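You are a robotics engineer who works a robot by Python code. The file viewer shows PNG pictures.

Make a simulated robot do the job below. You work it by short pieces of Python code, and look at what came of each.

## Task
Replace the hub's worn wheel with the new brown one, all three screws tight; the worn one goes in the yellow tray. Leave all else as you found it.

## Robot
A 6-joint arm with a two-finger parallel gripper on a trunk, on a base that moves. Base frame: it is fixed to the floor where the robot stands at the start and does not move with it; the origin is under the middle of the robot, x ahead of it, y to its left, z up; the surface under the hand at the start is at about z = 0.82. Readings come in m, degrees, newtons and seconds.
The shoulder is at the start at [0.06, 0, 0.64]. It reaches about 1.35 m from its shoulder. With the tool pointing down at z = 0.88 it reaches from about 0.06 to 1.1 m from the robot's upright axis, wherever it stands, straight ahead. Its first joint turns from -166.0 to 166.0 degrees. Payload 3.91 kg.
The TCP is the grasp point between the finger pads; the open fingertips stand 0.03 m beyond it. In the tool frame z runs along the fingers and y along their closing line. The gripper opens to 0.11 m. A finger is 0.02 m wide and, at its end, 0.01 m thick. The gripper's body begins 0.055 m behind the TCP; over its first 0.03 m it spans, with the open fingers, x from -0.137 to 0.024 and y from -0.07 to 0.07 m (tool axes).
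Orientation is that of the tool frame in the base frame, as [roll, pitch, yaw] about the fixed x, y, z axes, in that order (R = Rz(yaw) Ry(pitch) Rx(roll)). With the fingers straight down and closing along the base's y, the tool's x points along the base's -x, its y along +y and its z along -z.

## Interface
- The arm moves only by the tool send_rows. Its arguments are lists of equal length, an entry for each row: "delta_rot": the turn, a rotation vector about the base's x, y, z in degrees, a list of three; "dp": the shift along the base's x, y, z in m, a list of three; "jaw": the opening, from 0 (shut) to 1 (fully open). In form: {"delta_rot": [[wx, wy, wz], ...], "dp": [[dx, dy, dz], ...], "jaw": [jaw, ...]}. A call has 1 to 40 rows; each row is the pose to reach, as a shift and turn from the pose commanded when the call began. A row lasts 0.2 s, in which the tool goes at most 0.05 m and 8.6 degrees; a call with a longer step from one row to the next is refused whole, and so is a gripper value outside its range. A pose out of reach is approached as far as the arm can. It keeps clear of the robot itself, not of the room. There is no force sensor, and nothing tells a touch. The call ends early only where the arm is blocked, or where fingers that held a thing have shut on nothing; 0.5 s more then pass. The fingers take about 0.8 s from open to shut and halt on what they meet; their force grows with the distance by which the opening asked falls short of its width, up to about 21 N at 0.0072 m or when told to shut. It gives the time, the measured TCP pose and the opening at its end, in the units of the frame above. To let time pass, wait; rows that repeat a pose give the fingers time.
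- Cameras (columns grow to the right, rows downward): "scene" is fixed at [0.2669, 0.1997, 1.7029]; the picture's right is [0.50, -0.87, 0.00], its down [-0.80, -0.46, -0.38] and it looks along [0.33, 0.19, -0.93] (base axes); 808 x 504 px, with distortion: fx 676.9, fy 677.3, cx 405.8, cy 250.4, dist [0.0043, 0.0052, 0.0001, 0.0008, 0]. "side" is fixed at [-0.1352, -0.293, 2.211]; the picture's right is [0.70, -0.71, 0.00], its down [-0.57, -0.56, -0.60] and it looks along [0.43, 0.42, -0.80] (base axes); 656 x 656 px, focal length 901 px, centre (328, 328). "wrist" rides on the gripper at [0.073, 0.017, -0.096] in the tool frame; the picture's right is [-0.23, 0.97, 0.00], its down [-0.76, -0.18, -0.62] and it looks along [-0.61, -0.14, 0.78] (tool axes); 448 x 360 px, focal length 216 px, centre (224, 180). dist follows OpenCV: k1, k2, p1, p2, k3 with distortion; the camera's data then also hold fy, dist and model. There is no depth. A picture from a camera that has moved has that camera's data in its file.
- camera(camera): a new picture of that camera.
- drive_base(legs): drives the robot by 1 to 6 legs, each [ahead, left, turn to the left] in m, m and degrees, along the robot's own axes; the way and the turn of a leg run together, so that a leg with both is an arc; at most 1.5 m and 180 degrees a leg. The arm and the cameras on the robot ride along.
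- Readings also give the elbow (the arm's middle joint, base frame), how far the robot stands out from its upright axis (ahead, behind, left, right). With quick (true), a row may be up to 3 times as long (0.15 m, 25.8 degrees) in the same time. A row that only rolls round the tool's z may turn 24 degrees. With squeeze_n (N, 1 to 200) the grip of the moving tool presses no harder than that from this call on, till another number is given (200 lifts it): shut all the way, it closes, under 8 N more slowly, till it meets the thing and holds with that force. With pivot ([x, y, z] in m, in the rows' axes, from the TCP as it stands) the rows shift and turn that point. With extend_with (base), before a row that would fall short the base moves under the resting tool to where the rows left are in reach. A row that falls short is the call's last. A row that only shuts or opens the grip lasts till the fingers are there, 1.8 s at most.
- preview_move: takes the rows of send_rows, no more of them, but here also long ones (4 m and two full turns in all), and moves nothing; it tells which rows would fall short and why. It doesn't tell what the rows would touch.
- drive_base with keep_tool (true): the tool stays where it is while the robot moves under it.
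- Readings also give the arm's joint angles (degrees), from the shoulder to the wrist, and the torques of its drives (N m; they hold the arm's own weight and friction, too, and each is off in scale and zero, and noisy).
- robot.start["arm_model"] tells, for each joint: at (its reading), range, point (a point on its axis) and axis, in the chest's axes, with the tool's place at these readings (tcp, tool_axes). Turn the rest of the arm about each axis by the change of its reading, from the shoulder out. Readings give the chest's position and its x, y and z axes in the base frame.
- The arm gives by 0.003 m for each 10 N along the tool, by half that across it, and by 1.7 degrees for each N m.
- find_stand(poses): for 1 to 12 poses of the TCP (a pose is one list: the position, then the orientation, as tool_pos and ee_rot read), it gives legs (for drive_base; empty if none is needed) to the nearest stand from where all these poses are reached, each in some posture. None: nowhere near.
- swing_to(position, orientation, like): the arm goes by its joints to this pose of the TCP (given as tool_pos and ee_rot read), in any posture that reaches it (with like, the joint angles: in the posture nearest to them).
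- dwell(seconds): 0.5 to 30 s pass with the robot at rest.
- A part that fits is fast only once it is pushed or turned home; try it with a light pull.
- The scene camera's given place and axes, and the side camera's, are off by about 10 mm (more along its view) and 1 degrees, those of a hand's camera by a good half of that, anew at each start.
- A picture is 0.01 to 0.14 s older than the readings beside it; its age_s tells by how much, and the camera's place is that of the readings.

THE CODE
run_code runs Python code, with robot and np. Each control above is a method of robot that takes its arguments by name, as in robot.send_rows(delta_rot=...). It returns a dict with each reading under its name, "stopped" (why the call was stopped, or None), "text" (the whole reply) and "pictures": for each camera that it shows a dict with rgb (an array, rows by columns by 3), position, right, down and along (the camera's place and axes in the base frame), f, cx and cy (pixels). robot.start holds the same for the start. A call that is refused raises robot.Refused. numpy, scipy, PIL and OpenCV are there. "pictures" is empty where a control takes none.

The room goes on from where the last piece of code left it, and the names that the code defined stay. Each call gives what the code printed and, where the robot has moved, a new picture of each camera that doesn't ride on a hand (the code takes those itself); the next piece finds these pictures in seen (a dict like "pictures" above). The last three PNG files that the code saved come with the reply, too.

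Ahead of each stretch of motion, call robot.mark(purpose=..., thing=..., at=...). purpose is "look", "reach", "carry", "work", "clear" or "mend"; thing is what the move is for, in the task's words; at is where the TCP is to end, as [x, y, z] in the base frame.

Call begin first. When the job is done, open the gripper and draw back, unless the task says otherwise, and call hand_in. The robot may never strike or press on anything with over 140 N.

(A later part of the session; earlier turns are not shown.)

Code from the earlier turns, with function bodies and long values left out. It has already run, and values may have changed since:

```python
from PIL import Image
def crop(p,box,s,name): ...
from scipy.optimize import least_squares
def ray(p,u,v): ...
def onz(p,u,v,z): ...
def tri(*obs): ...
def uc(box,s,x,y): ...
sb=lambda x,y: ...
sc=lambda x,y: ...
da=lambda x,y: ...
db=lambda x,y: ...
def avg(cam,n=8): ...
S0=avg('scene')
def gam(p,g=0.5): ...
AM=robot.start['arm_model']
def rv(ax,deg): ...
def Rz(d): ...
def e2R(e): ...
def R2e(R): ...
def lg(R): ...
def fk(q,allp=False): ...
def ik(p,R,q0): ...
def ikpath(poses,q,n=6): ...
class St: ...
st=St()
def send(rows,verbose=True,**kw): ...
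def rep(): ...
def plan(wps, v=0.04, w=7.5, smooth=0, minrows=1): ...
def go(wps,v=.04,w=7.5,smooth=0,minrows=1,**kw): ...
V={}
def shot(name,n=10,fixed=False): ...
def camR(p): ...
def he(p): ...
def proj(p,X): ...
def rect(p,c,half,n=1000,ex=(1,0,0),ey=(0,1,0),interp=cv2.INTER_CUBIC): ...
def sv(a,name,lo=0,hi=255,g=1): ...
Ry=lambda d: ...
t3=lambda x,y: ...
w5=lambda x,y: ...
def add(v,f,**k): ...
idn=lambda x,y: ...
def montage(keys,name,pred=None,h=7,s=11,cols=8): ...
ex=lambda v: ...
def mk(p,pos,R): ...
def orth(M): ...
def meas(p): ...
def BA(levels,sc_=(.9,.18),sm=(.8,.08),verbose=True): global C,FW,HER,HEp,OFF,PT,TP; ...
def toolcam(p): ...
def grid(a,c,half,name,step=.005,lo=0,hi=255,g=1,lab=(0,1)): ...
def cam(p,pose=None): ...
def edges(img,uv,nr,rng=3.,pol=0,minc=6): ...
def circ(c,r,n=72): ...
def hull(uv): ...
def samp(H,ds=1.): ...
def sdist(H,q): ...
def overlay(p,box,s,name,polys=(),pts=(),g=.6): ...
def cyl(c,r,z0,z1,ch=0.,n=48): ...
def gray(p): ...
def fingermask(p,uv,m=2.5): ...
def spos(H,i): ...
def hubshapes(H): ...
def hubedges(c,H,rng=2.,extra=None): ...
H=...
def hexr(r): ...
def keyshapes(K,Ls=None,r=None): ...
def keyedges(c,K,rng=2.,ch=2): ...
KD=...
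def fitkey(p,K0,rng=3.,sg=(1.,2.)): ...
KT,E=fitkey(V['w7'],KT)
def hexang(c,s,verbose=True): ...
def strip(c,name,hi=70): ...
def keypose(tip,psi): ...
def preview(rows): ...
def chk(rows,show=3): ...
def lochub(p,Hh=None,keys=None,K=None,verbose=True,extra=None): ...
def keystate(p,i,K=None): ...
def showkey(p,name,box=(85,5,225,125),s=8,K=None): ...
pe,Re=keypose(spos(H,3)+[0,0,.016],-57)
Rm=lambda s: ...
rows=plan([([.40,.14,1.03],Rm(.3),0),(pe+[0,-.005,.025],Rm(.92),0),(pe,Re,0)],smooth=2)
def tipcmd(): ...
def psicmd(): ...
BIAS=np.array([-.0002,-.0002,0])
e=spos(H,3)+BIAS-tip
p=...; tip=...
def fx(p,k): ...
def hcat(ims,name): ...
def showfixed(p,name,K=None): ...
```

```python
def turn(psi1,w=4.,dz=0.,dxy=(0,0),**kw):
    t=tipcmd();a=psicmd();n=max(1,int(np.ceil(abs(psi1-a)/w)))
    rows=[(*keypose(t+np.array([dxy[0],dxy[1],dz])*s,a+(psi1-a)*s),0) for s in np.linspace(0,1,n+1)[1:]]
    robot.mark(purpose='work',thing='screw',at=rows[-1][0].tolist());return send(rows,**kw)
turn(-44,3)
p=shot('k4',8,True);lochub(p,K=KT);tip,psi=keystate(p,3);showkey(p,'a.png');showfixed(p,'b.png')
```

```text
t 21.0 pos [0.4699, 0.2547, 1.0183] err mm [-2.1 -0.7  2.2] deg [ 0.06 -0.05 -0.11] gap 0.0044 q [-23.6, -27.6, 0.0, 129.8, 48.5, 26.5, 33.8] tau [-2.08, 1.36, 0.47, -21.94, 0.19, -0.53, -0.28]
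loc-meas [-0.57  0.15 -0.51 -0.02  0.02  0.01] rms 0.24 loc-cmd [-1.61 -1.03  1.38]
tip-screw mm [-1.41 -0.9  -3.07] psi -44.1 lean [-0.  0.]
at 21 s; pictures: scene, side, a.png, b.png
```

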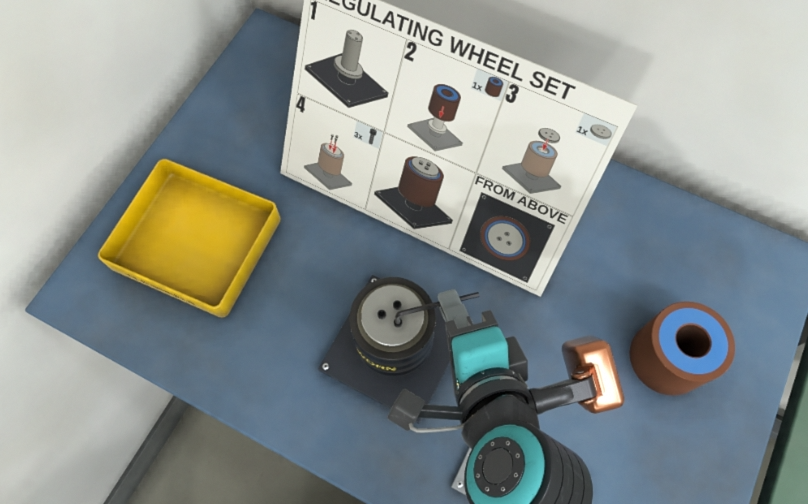

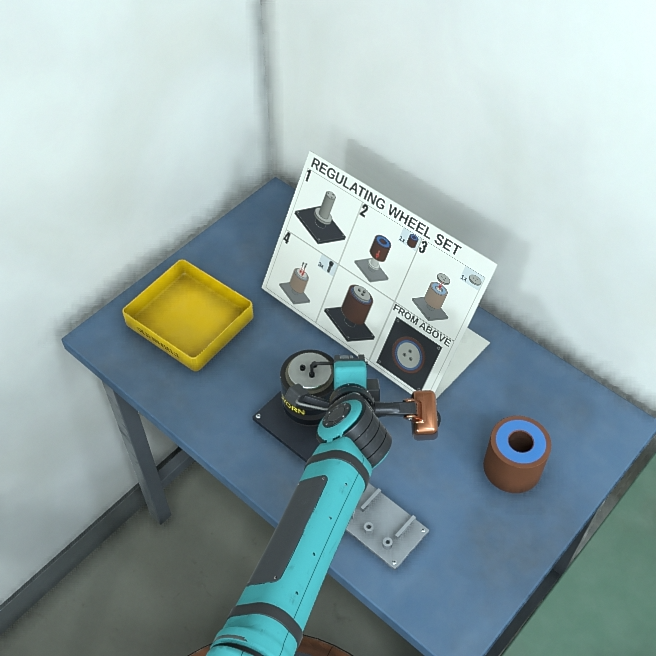

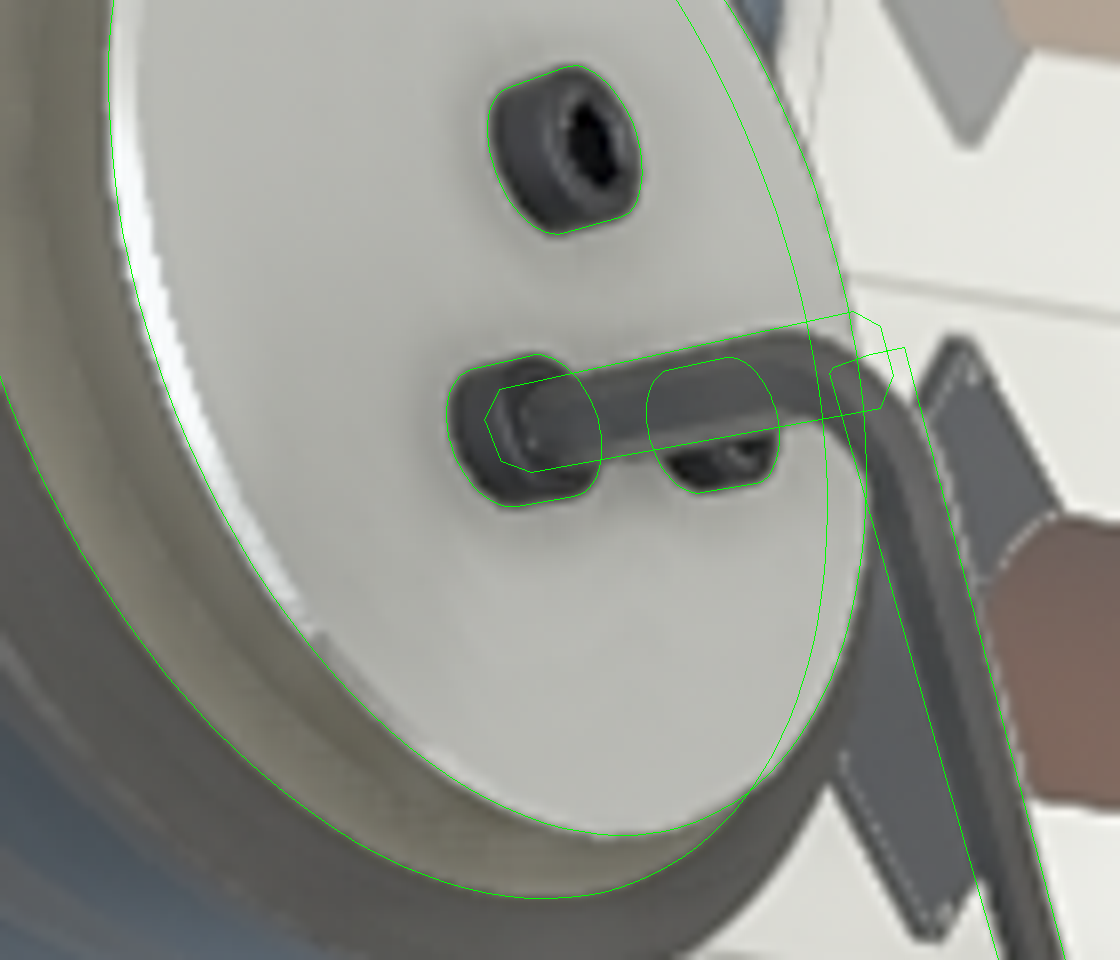

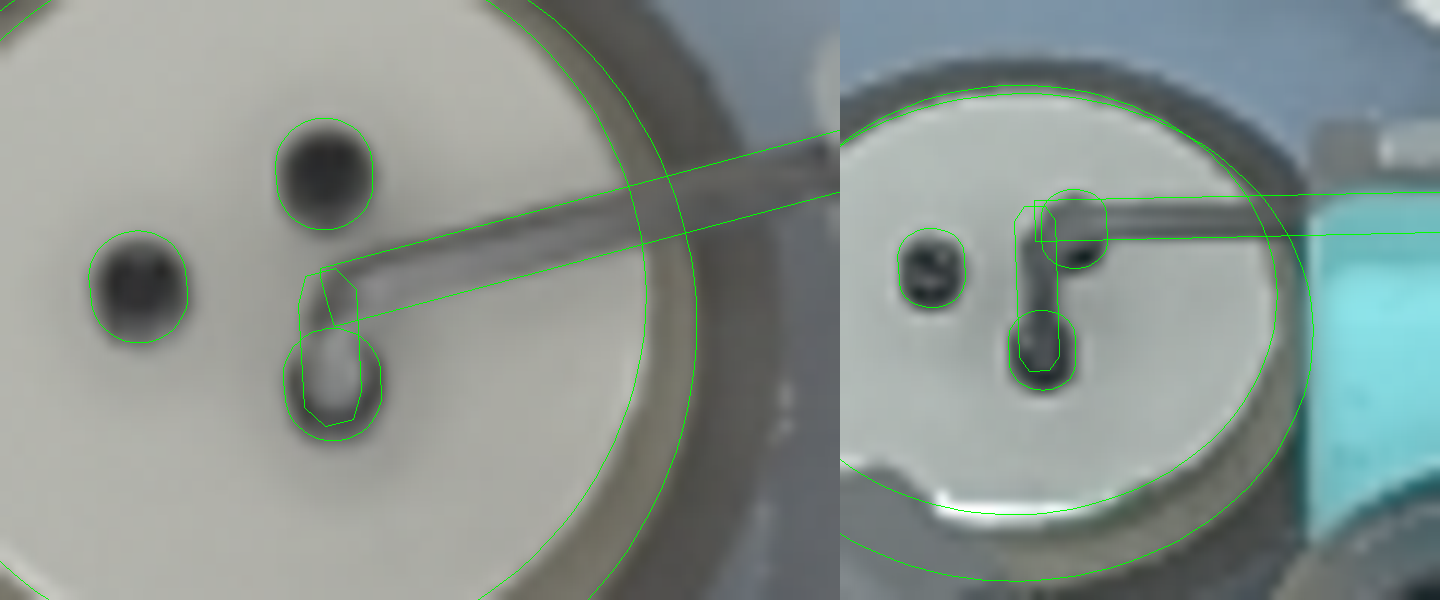

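```python
turn(10,5)
p=shot('k5',8,True);lochub(p,K=KT);tip,psi=keystate(p,3);showkey(p,'a.png')
turn(61,5)
p=shot('k6',8,True);lochub(p,K=KT);tip,psi=keystate(p,3);showkey(p,'b.png');showfixed(p,'c.png')
```

```text
t 23.8 pos [0.5061, 0.2971, 1.0174] err mm [-1.1 -2.5  1.3] deg [ 0.37  0.07 -0.21] gap 0.0044 q [-14.0, -8.9, 0.0, 116.0, 63.8, 78.7, -13.1] tau [-2.69, -17.13, 1.34, -17.52, 0.26, 1.47, -0.38]
loc-meas [ 0.91 -0.79 -0.43 -0.12  0.2  -0.  ] rms 0.22 loc-cmd [-0.44 -2.69  1.21]
tip-screw mm [-0.6  -2.26 -2.84] psi 9.8 lean [ 0.3 -0.2]
t 26.7 pos [0.4941, 0.3512, 1.0173] err mm [-0.2 -0.4  1.2] deg [-0.09  0.25 -0.01] gap 0.0044 q [-24.1, 5.9, 0.0, 100.3, 49.1, 112.2, -33.8] tau [-2.06, -32.23, 1.24, -20.24, 1.01, 0.49, -0.45]
loc-meas [ 0.46 -0.28 -0.89 -0.36 -0.04  0.02] rms 0.24 loc-cmd [ 0.06 -0.42  0.55]
tip-screw mm [-0.05 -0.74 -3.34] psi 61.1 lean [0.3 0.5]
at 27 s; pictures: scene, side, a.png, b.png, c.png
```

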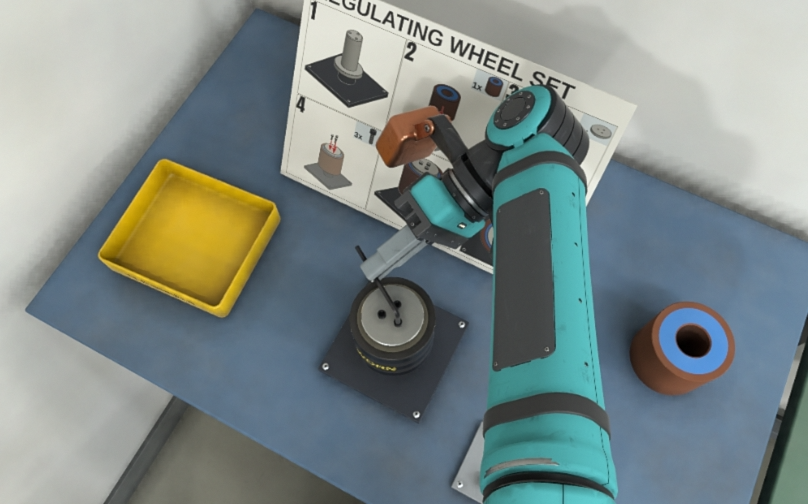

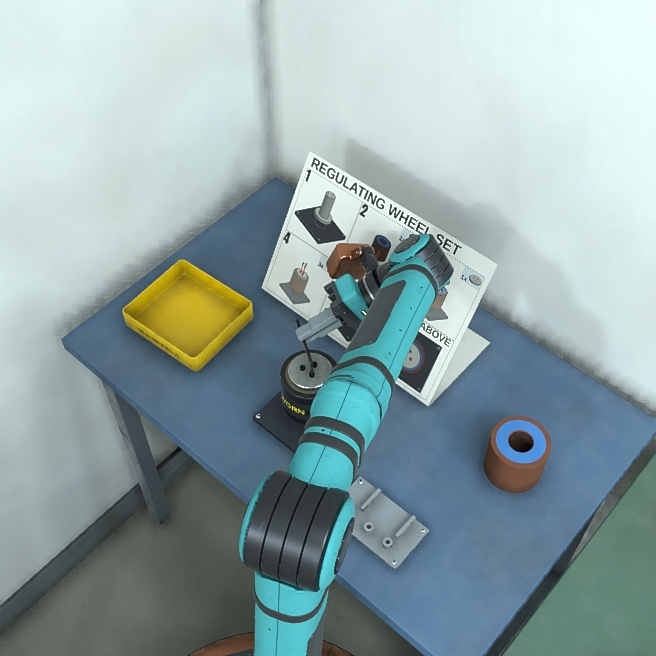

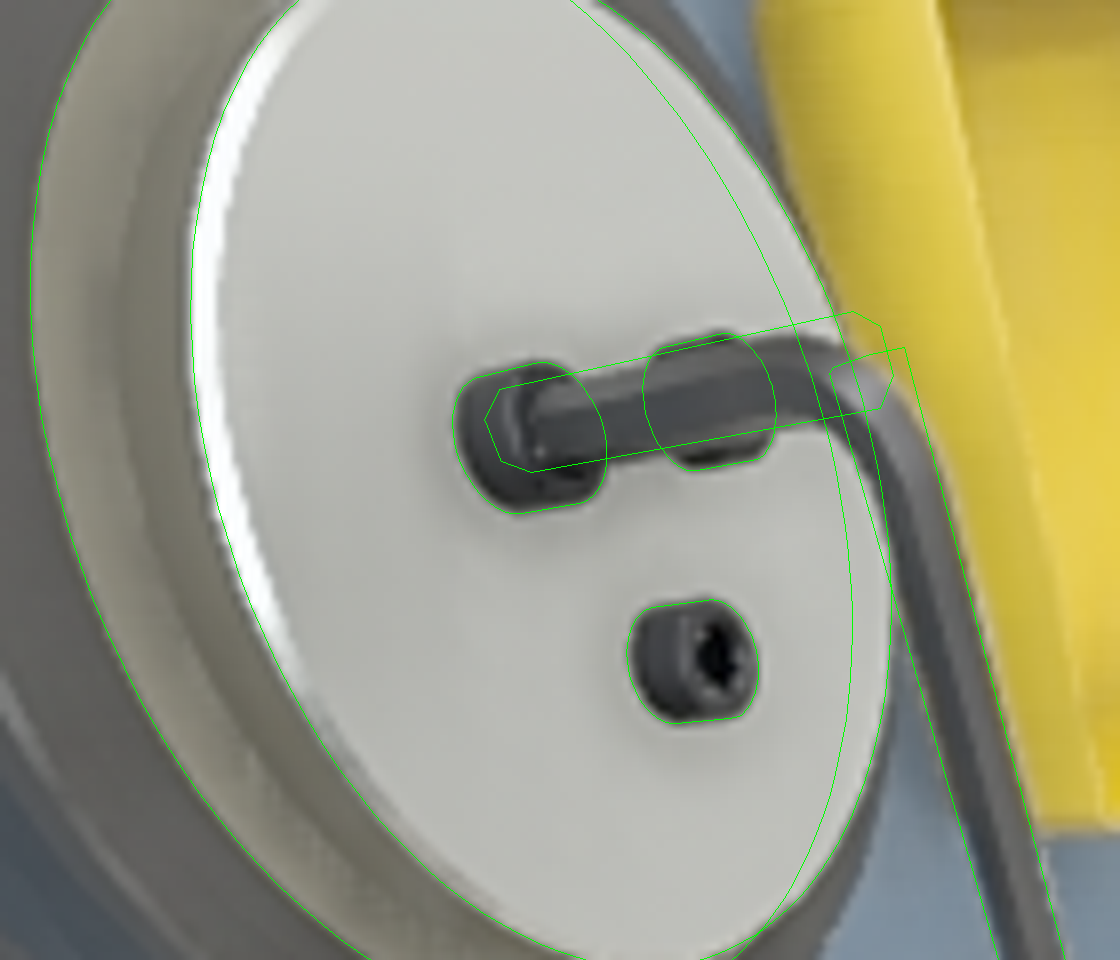

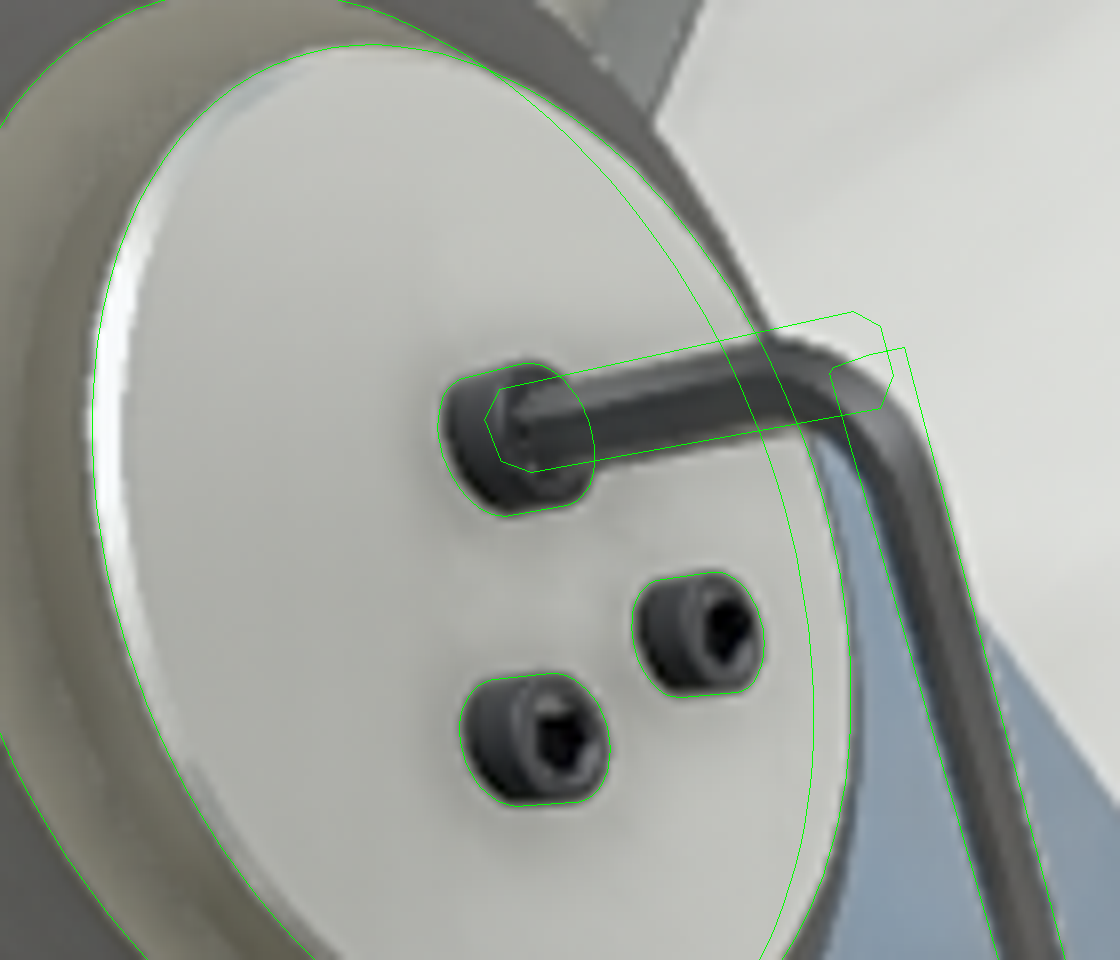

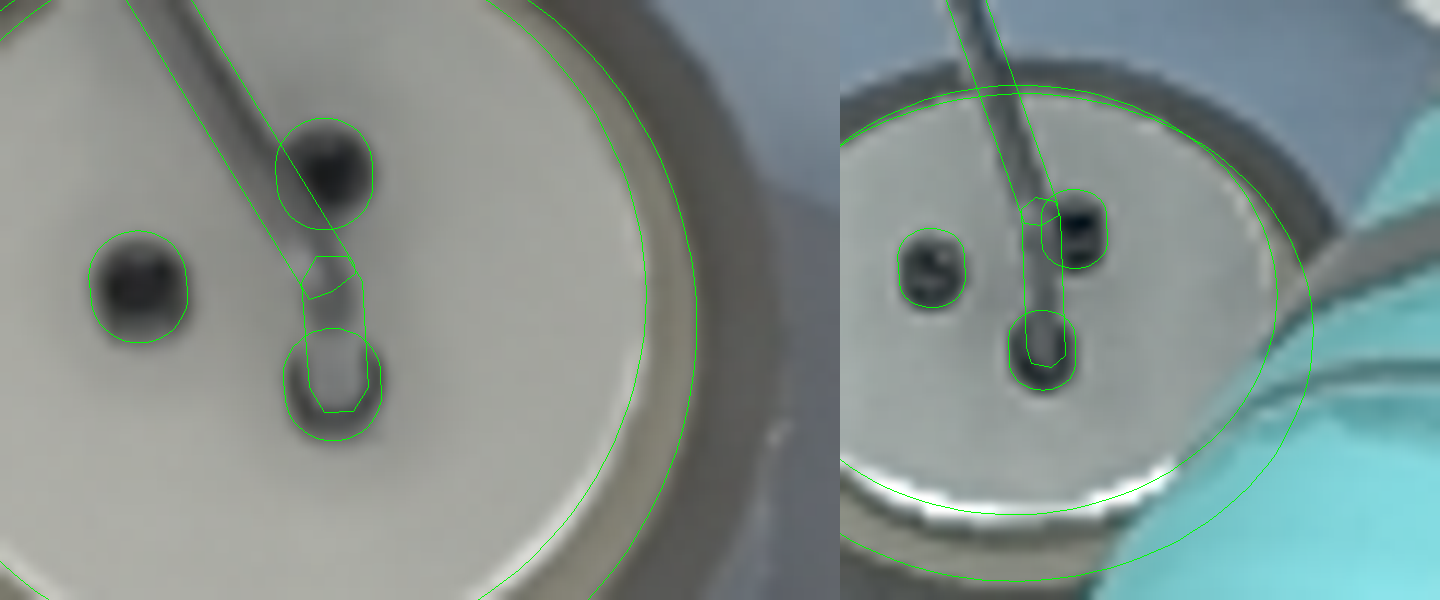

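```python
def rise(p,ids=(1,2,3),K=None,rng=2.):
    c=cam(p);xt=[hull(proj(toolcam(p),X)) for X in keyshapes(K).values()] if K else None;h=dict(H)
    for it in range(2):
        E=hubedges(c,h,rng,xt)
        for i in ids:
            k='s%d'%i
            if len(E[k])<8: continue
            def f(x): h2=dict(h);h2['u%d'%i]=x[0]*1e-3;return sdist(hull(proj(c,hubshapes(h2)[k])),E[k])
            h['u%d'%i]=least_squares(f,[h.get('u%d'%i,0)*1e3],loss='soft_l1',f_scale=.3).x[0]*1e-3
    return {i:round(h.get('u%d'%i,0)*1e3,2) for i in ids}
for k in('k1','k2','k3','k4','k5','k6'): print(k,rise(V[k],K=KT))
strip(cam(V['k6']),'a.png',90)
for i in(1,2): hexang(cam(V['k6']),spos(H,i)-[0,0,.0005])
d=np.abs(V['k6']['scene']['f32']-S0['f32']).mean(2);sv(d,'b.png',0,60)
```

```text
k1 {1: np.float64(0.07), 2: np.float64(0.16), 3: np.float64(0.08)}
k2 {1: np.float64(0.09), 2: np.float64(0.04), 3: np.float64(0.19)}
k3 {1: np.float64(0.04), 2: np.float64(0.08), 3: np.float64(0.2)}
k4 {1: np.float64(0.07), 2: np.float64(0.15), 3: np.float64(0.2)}
k5 {1: np.float64(0.04), 2: np.float64(0.14), 3: np.float64(0.26)}
k6 {1: np.float64(0.12), 2: np.float64(0.09), 3: np.float64(0.46)}
r 2.53 off -0.15 -0.15 harm [0.428 0.167 0.035 0.086 0.057 0.079 0.042 0.025] corner 28.6
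r 2.41 off 0.2 -0.04 harm [0.407 0.222 0.046 0.085 0.016 0.1   0.042 0.055] corner -28.1
at 27 s; pictures: a.png, b.png
```

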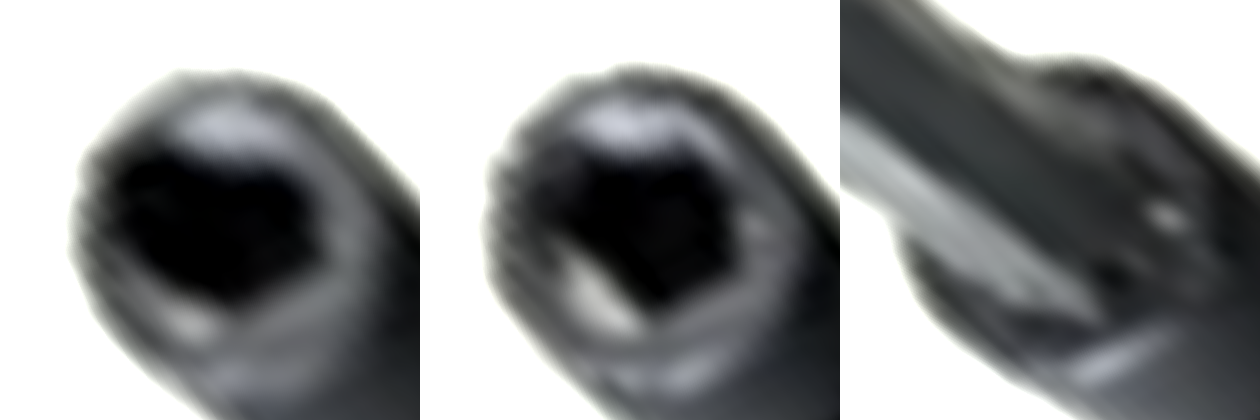

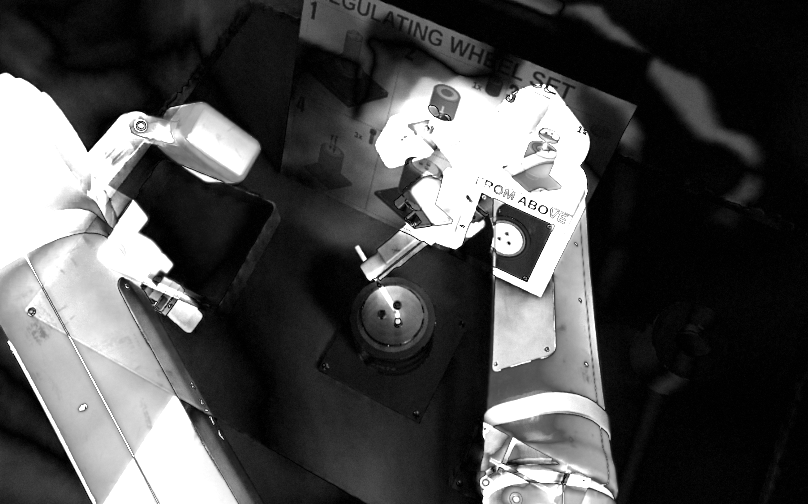

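```python
H['u3']=.0003
robot.mark(purpose='clear',thing='hex key',at=st.p.tolist())
go([(None,None,.125)])
p=shot('k7',8,True);lochub(p,K=KT);tip,psi=keystate(p,3);showkey(p,'a.png',box=(85,15,235,150),s=7);showfixed(p,'b.png')
```

```text
t 27.8 pos [0.4943, 0.3517, 1.0169] err mm [-0.   0.1  0.8] deg [-0.18  0.3  -0.01] gap 0.0133 q [-24.1, 5.9, 0.0, 100.3, 49.2, 112.2, -33.8] tau [-0.83, -35.62, 1.22, -19.8, 0.93, 0.97, -0.36]
loc-meas [ 0.63 -0.11 -0.67 -0.17  0.    0.01] rms 0.19 loc-cmd [0.3  0.14 0.21]
tip-screw mm [ 0.14 -0.07 -4.02] psi 61.1 lean [0.3 0.3]
at 28 s; pictures: scene, side, a.png, b.png
```

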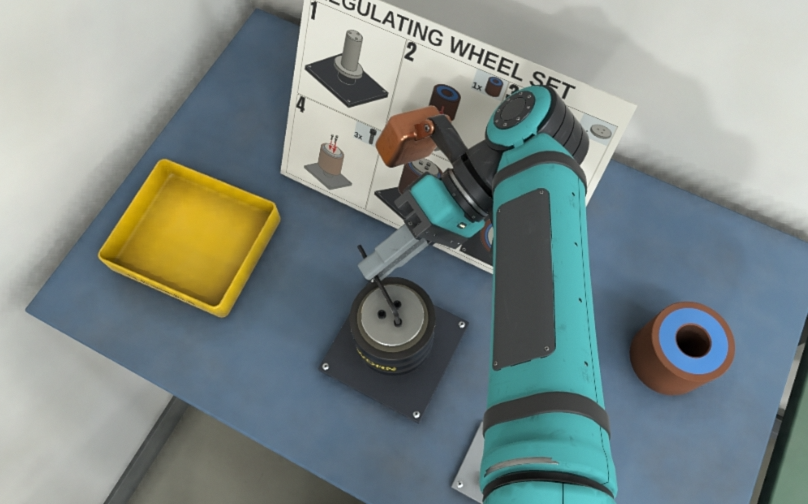

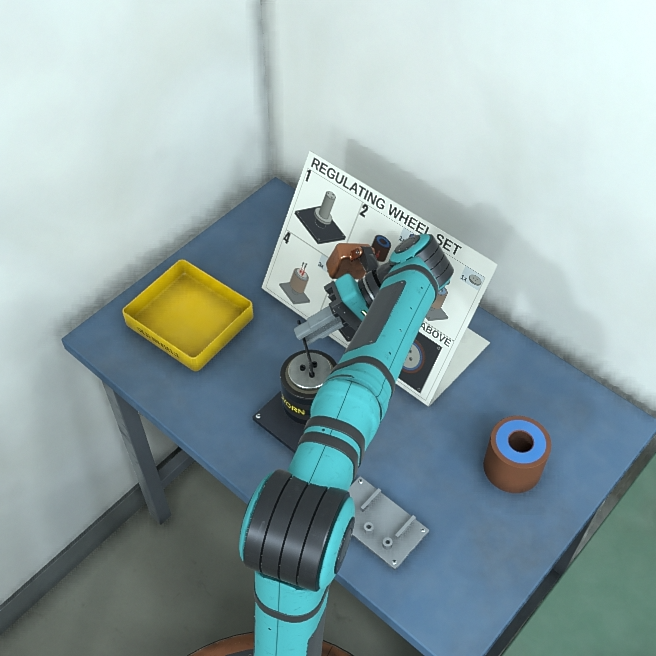

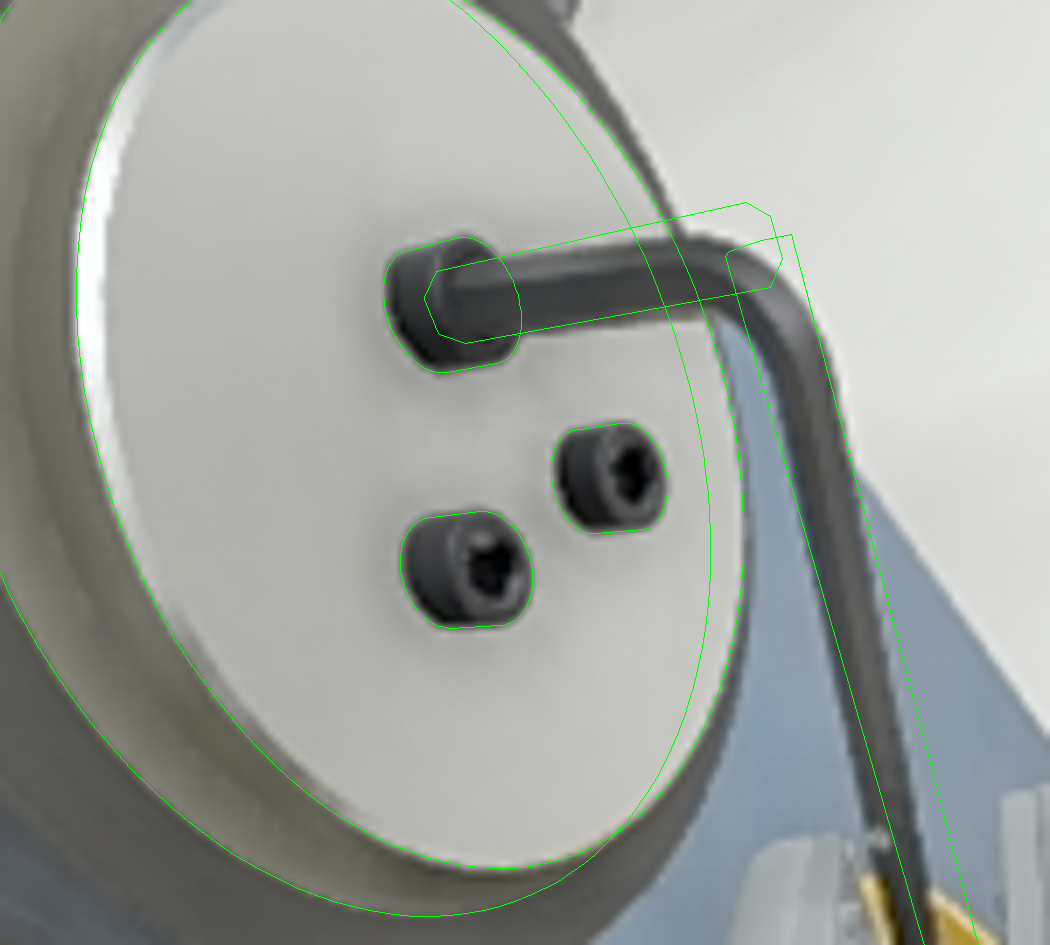

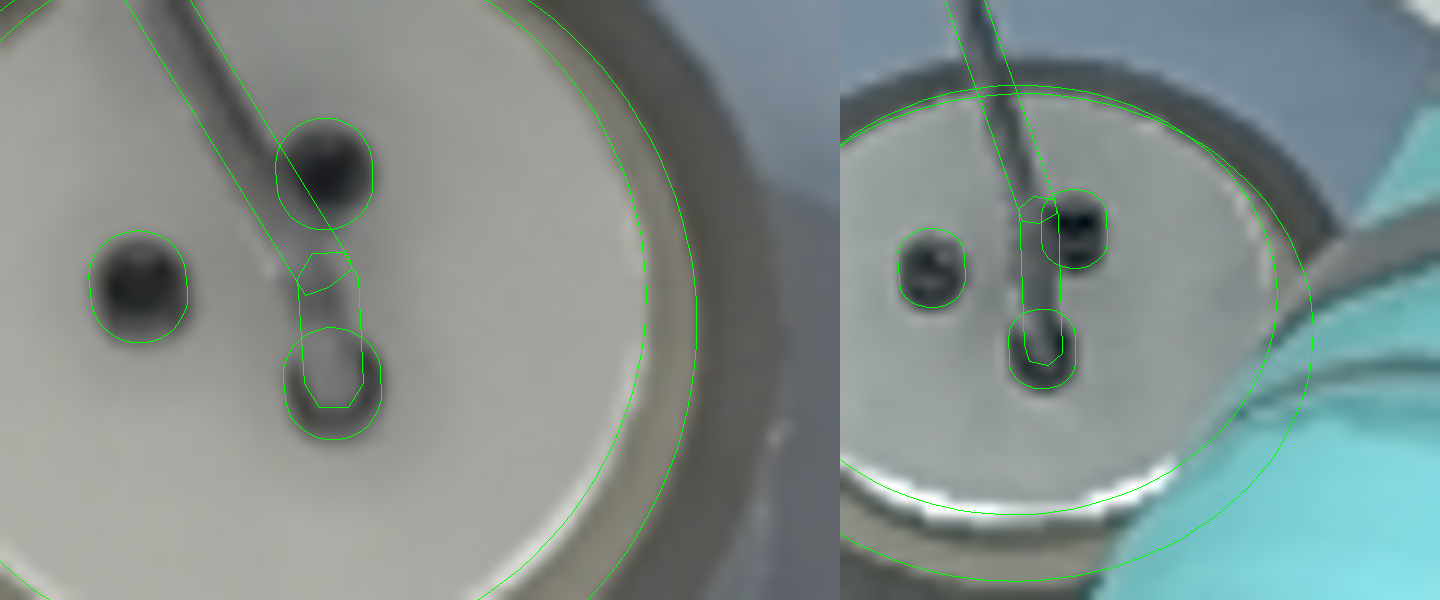

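```python
def fitkeyW(p,K0,tip=None,cams='wSD',rng=(6,3,1.5),fixedmask=None):
    cs=[cam(p) if k=='w' else fx(p,k) for k in cams];x=np.zeros(6);un=lambda x:(K0[0]+x[:3]*1e-3,ex(x[3:])@K0[1])
    for r in rng:
        EE=[keyedges(c,un(x),r if 'gap' in c else min(r,2.5),1) for c in cs]
        def f(x):
            K=un(x);sh=keyshapes(K)
            return np.concatenate([sdist(hull(proj(c,sh[k])),q)/(.5 if 'gap' in c else 1.) for c,E in zip(cs,EE) for k,q in E.items()]+[(K[0]-tip)/np.array([.0002,.0002,.0005]) if tip is not None else x[:3]/3,x[3:]/10])
        s=least_squares(f,x,loss='cauchy');x=s.x
    K=un(x);R=K[1];psi=np.degrees(np.arctan2(R[1,0],R[0,0]));a,B=p.get('loc') or meas(p)
    print('key psi',round(psi,1),'droop',round(-np.degrees(np.arcsin(R[2,0])),1),'roll',round(np.degrees(np.arcsin(R[2,1])),1),'tip',K[0],'grip pt in tool',B.T@(K[0]+R@[.0576,0,KD[0]]-a));return K
def intool(p,K): a,B=p.get('loc') or meas(p);return (B.T@(K[0]-a),B.T@K[1])
Kw=fitkeyW(p,(spos(H,3)-[0,0,.0035],Rz(61)@Ry(4)),spos(H,3)-[0,0,.0035]);showkey(p,'a.png',box=(125,25,255,185),s=7,K=intool(p,Kw));showfixed(p,'b.png',K=intool(p,Kw));print(spos(H,3))
crop(gam(V['k1'],.8),(0,0,448,260),3,'c.png')
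```

```text
key psi 57.6 droop 3.7 roll -2.7 tip [0.4463 0.3117 0.972 ] grip pt in tool [-0.0014 -0.0033  0.0255]
[0.4462 0.3119 0.9755]
at 28 s; pictures: a.png, b.png, c.png
```

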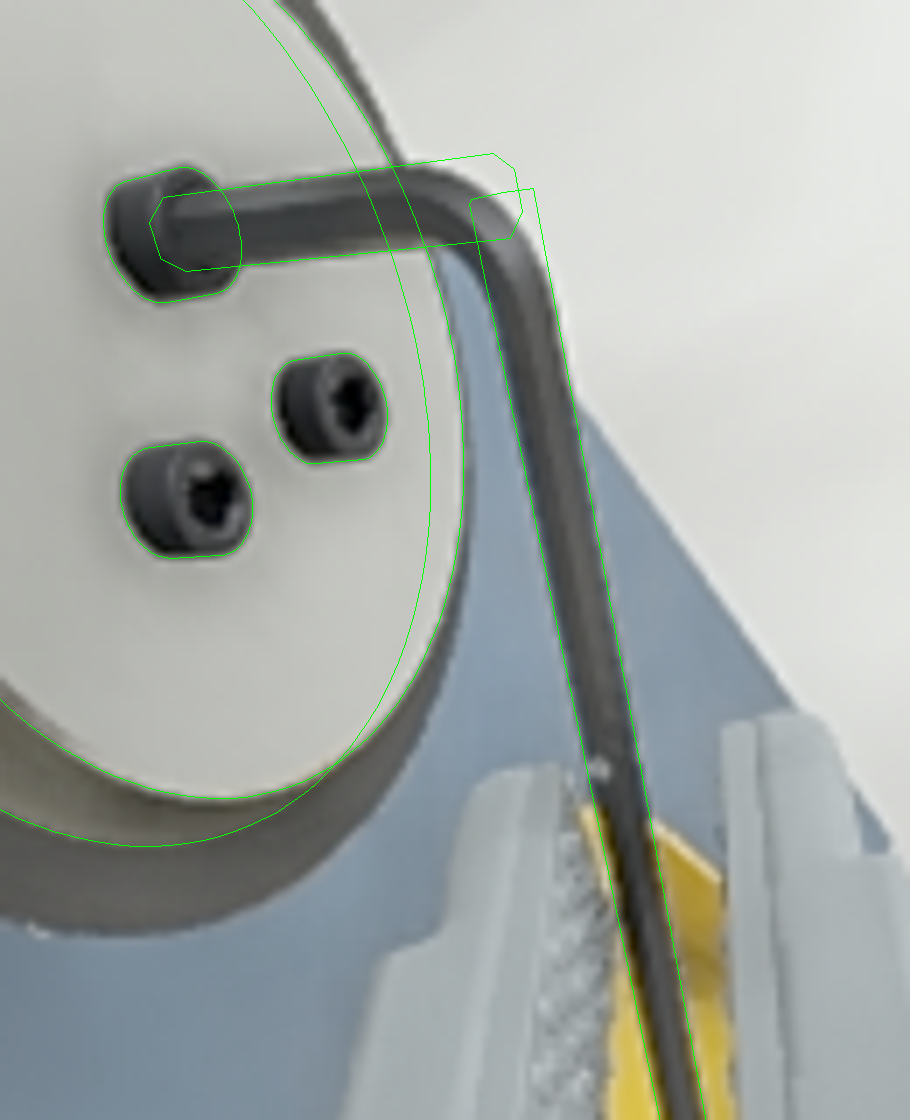

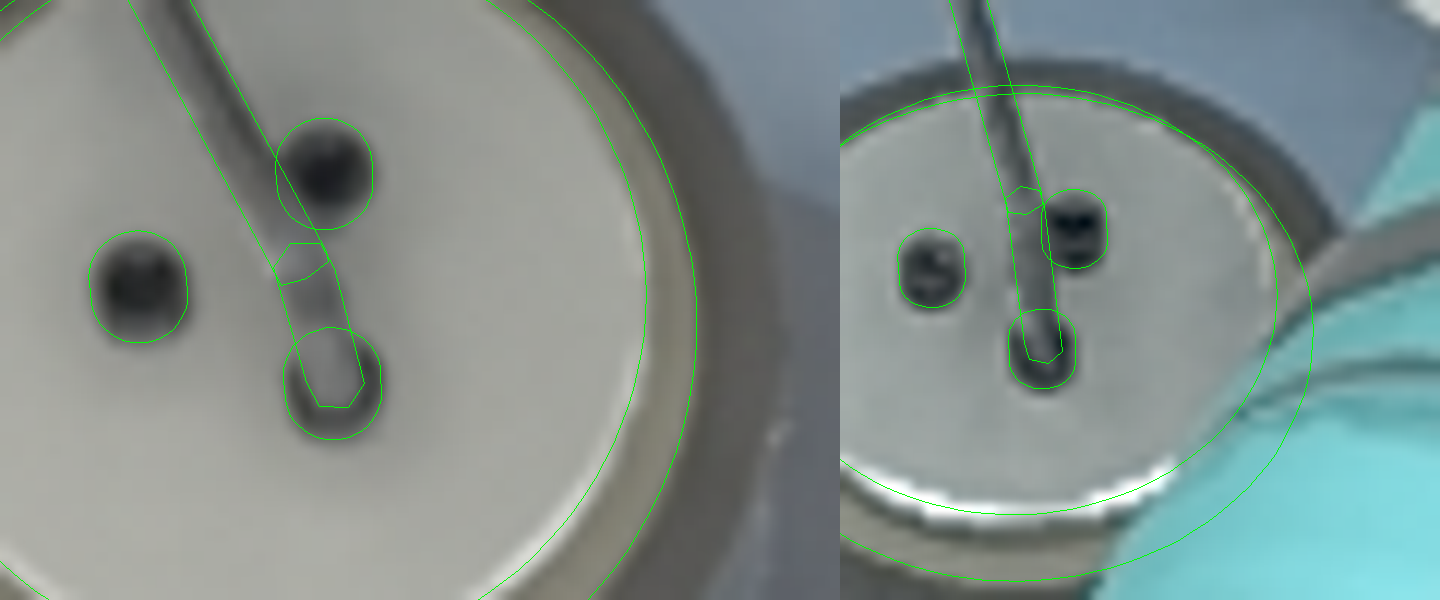

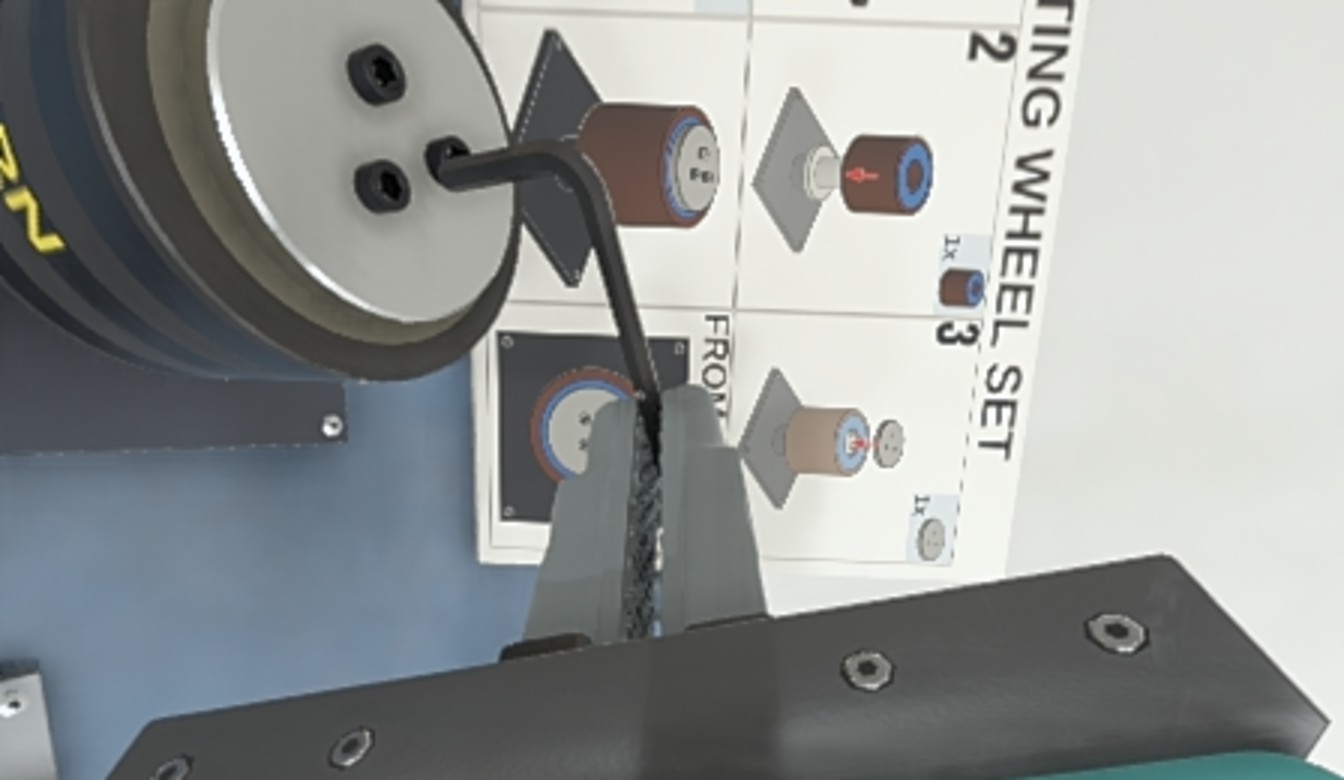

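```python
go([(st.p+st.R[:,2]*.010,None,.2)],v=.004)
p=shot('k8',8,True);lochub(p,K=intool(V['k7'],Kw))
Kw=fitkeyW(p,Kw,spos(H,3)-[0,0,.0035]);showkey(p,'a.png',box=(125,25,255,185),s=7,K=intool(p,Kw));showfixed(p,'b.png',K=intool(p,Kw))
```

```text
t 28.8 pos [0.4838, 0.3561, 1.0133] err mm [-2.8  0.3  2. ] deg [-0.05  0.12 -0.01] gap 0.0226 q [-24.7, 5.3, 0.0, 101.4, 49.3, 111.3, -33.9] tau [-2.13, -32.76, 1.19, -20.45, 1.12, 0.88, -0.36]
loc-meas [ 1.43 -0.76 -1.06 -0.31  0.03  0.  ] rms 0.22 loc-cmd [-0.74 -1.02  1.34]
key psi 57.1 droop 6.9 roll -4.3 tip [0.4463 0.3115 0.9724] grip pt in tool [-0.0043 -0.007   0.0174]
at 29 s; pictures: scene, side, a.png, b.png
```

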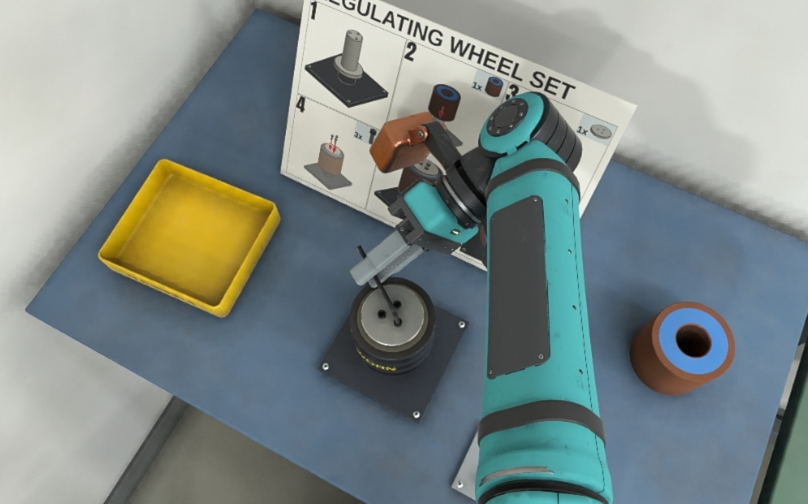

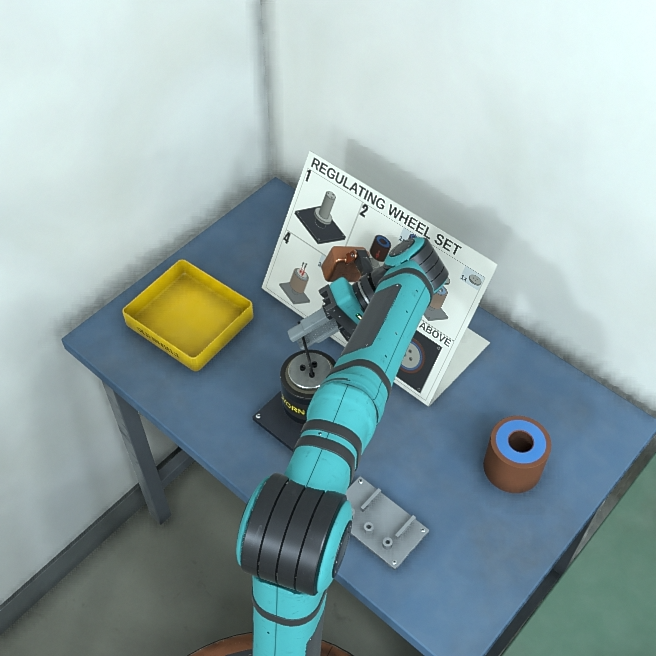

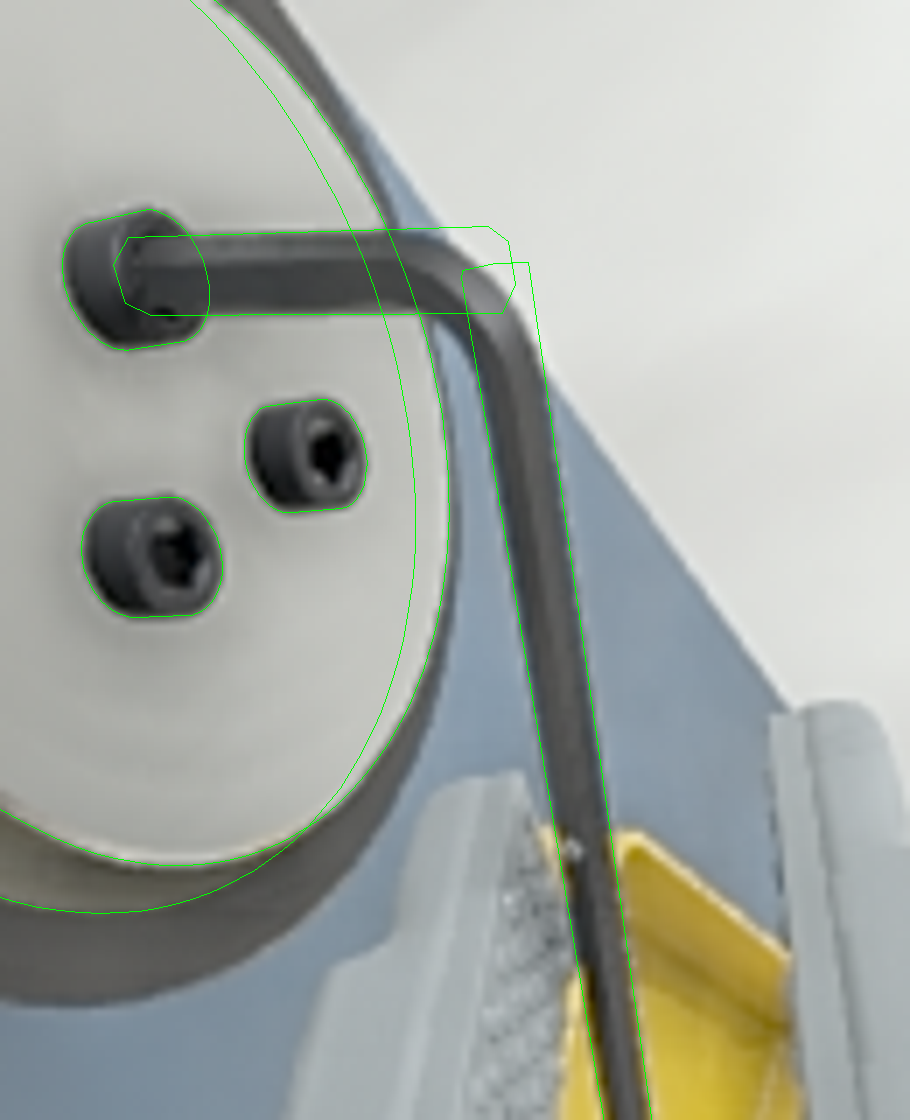

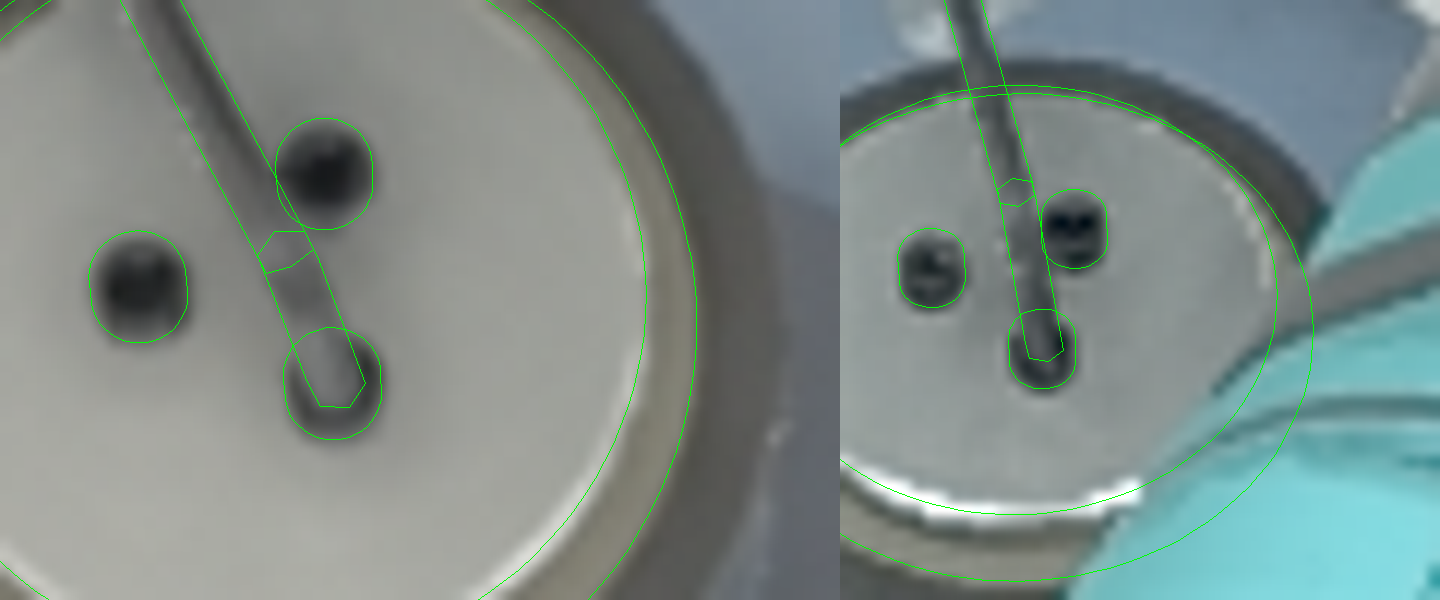

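```python
go([(None,None,.27)],minrows=2)
p=shot('k9',8,True);lochub(p,K=intool(V['k8'],Kw))
Kw=fitkeyW(p,Kw,spos(H,3)-[0,0,.0035]);showkey(p,'a.png',box=(125,25,255,185),s=7,K=intool(p,Kw))
```

```text
t 29.5 pos [0.4844, 0.3559, 1.013] err mm [-2.2  0.1  1.7] deg [-0.14  0.17 -0.01] gap 0.0302 q [-24.8, 5.3, 0.0, 101.4, 49.3, 111.3, -33.8] tau [-1.67, -33.4, 1.29, -20.2, 0.96, 0.95, -0.29]
loc-meas [ 0.46 -0.54 -1.13 -0.26  0.04  0.  ] rms 0.21 loc-cmd [-1.25 -0.15  1.5 ]
key psi 57.0 droop 6.9 roll -4.7 tip [0.4465 0.3115 0.9723] grip pt in tool [-0.0039 -0.0076  0.0167]
at 29 s; pictures: scene, side, a.png
```

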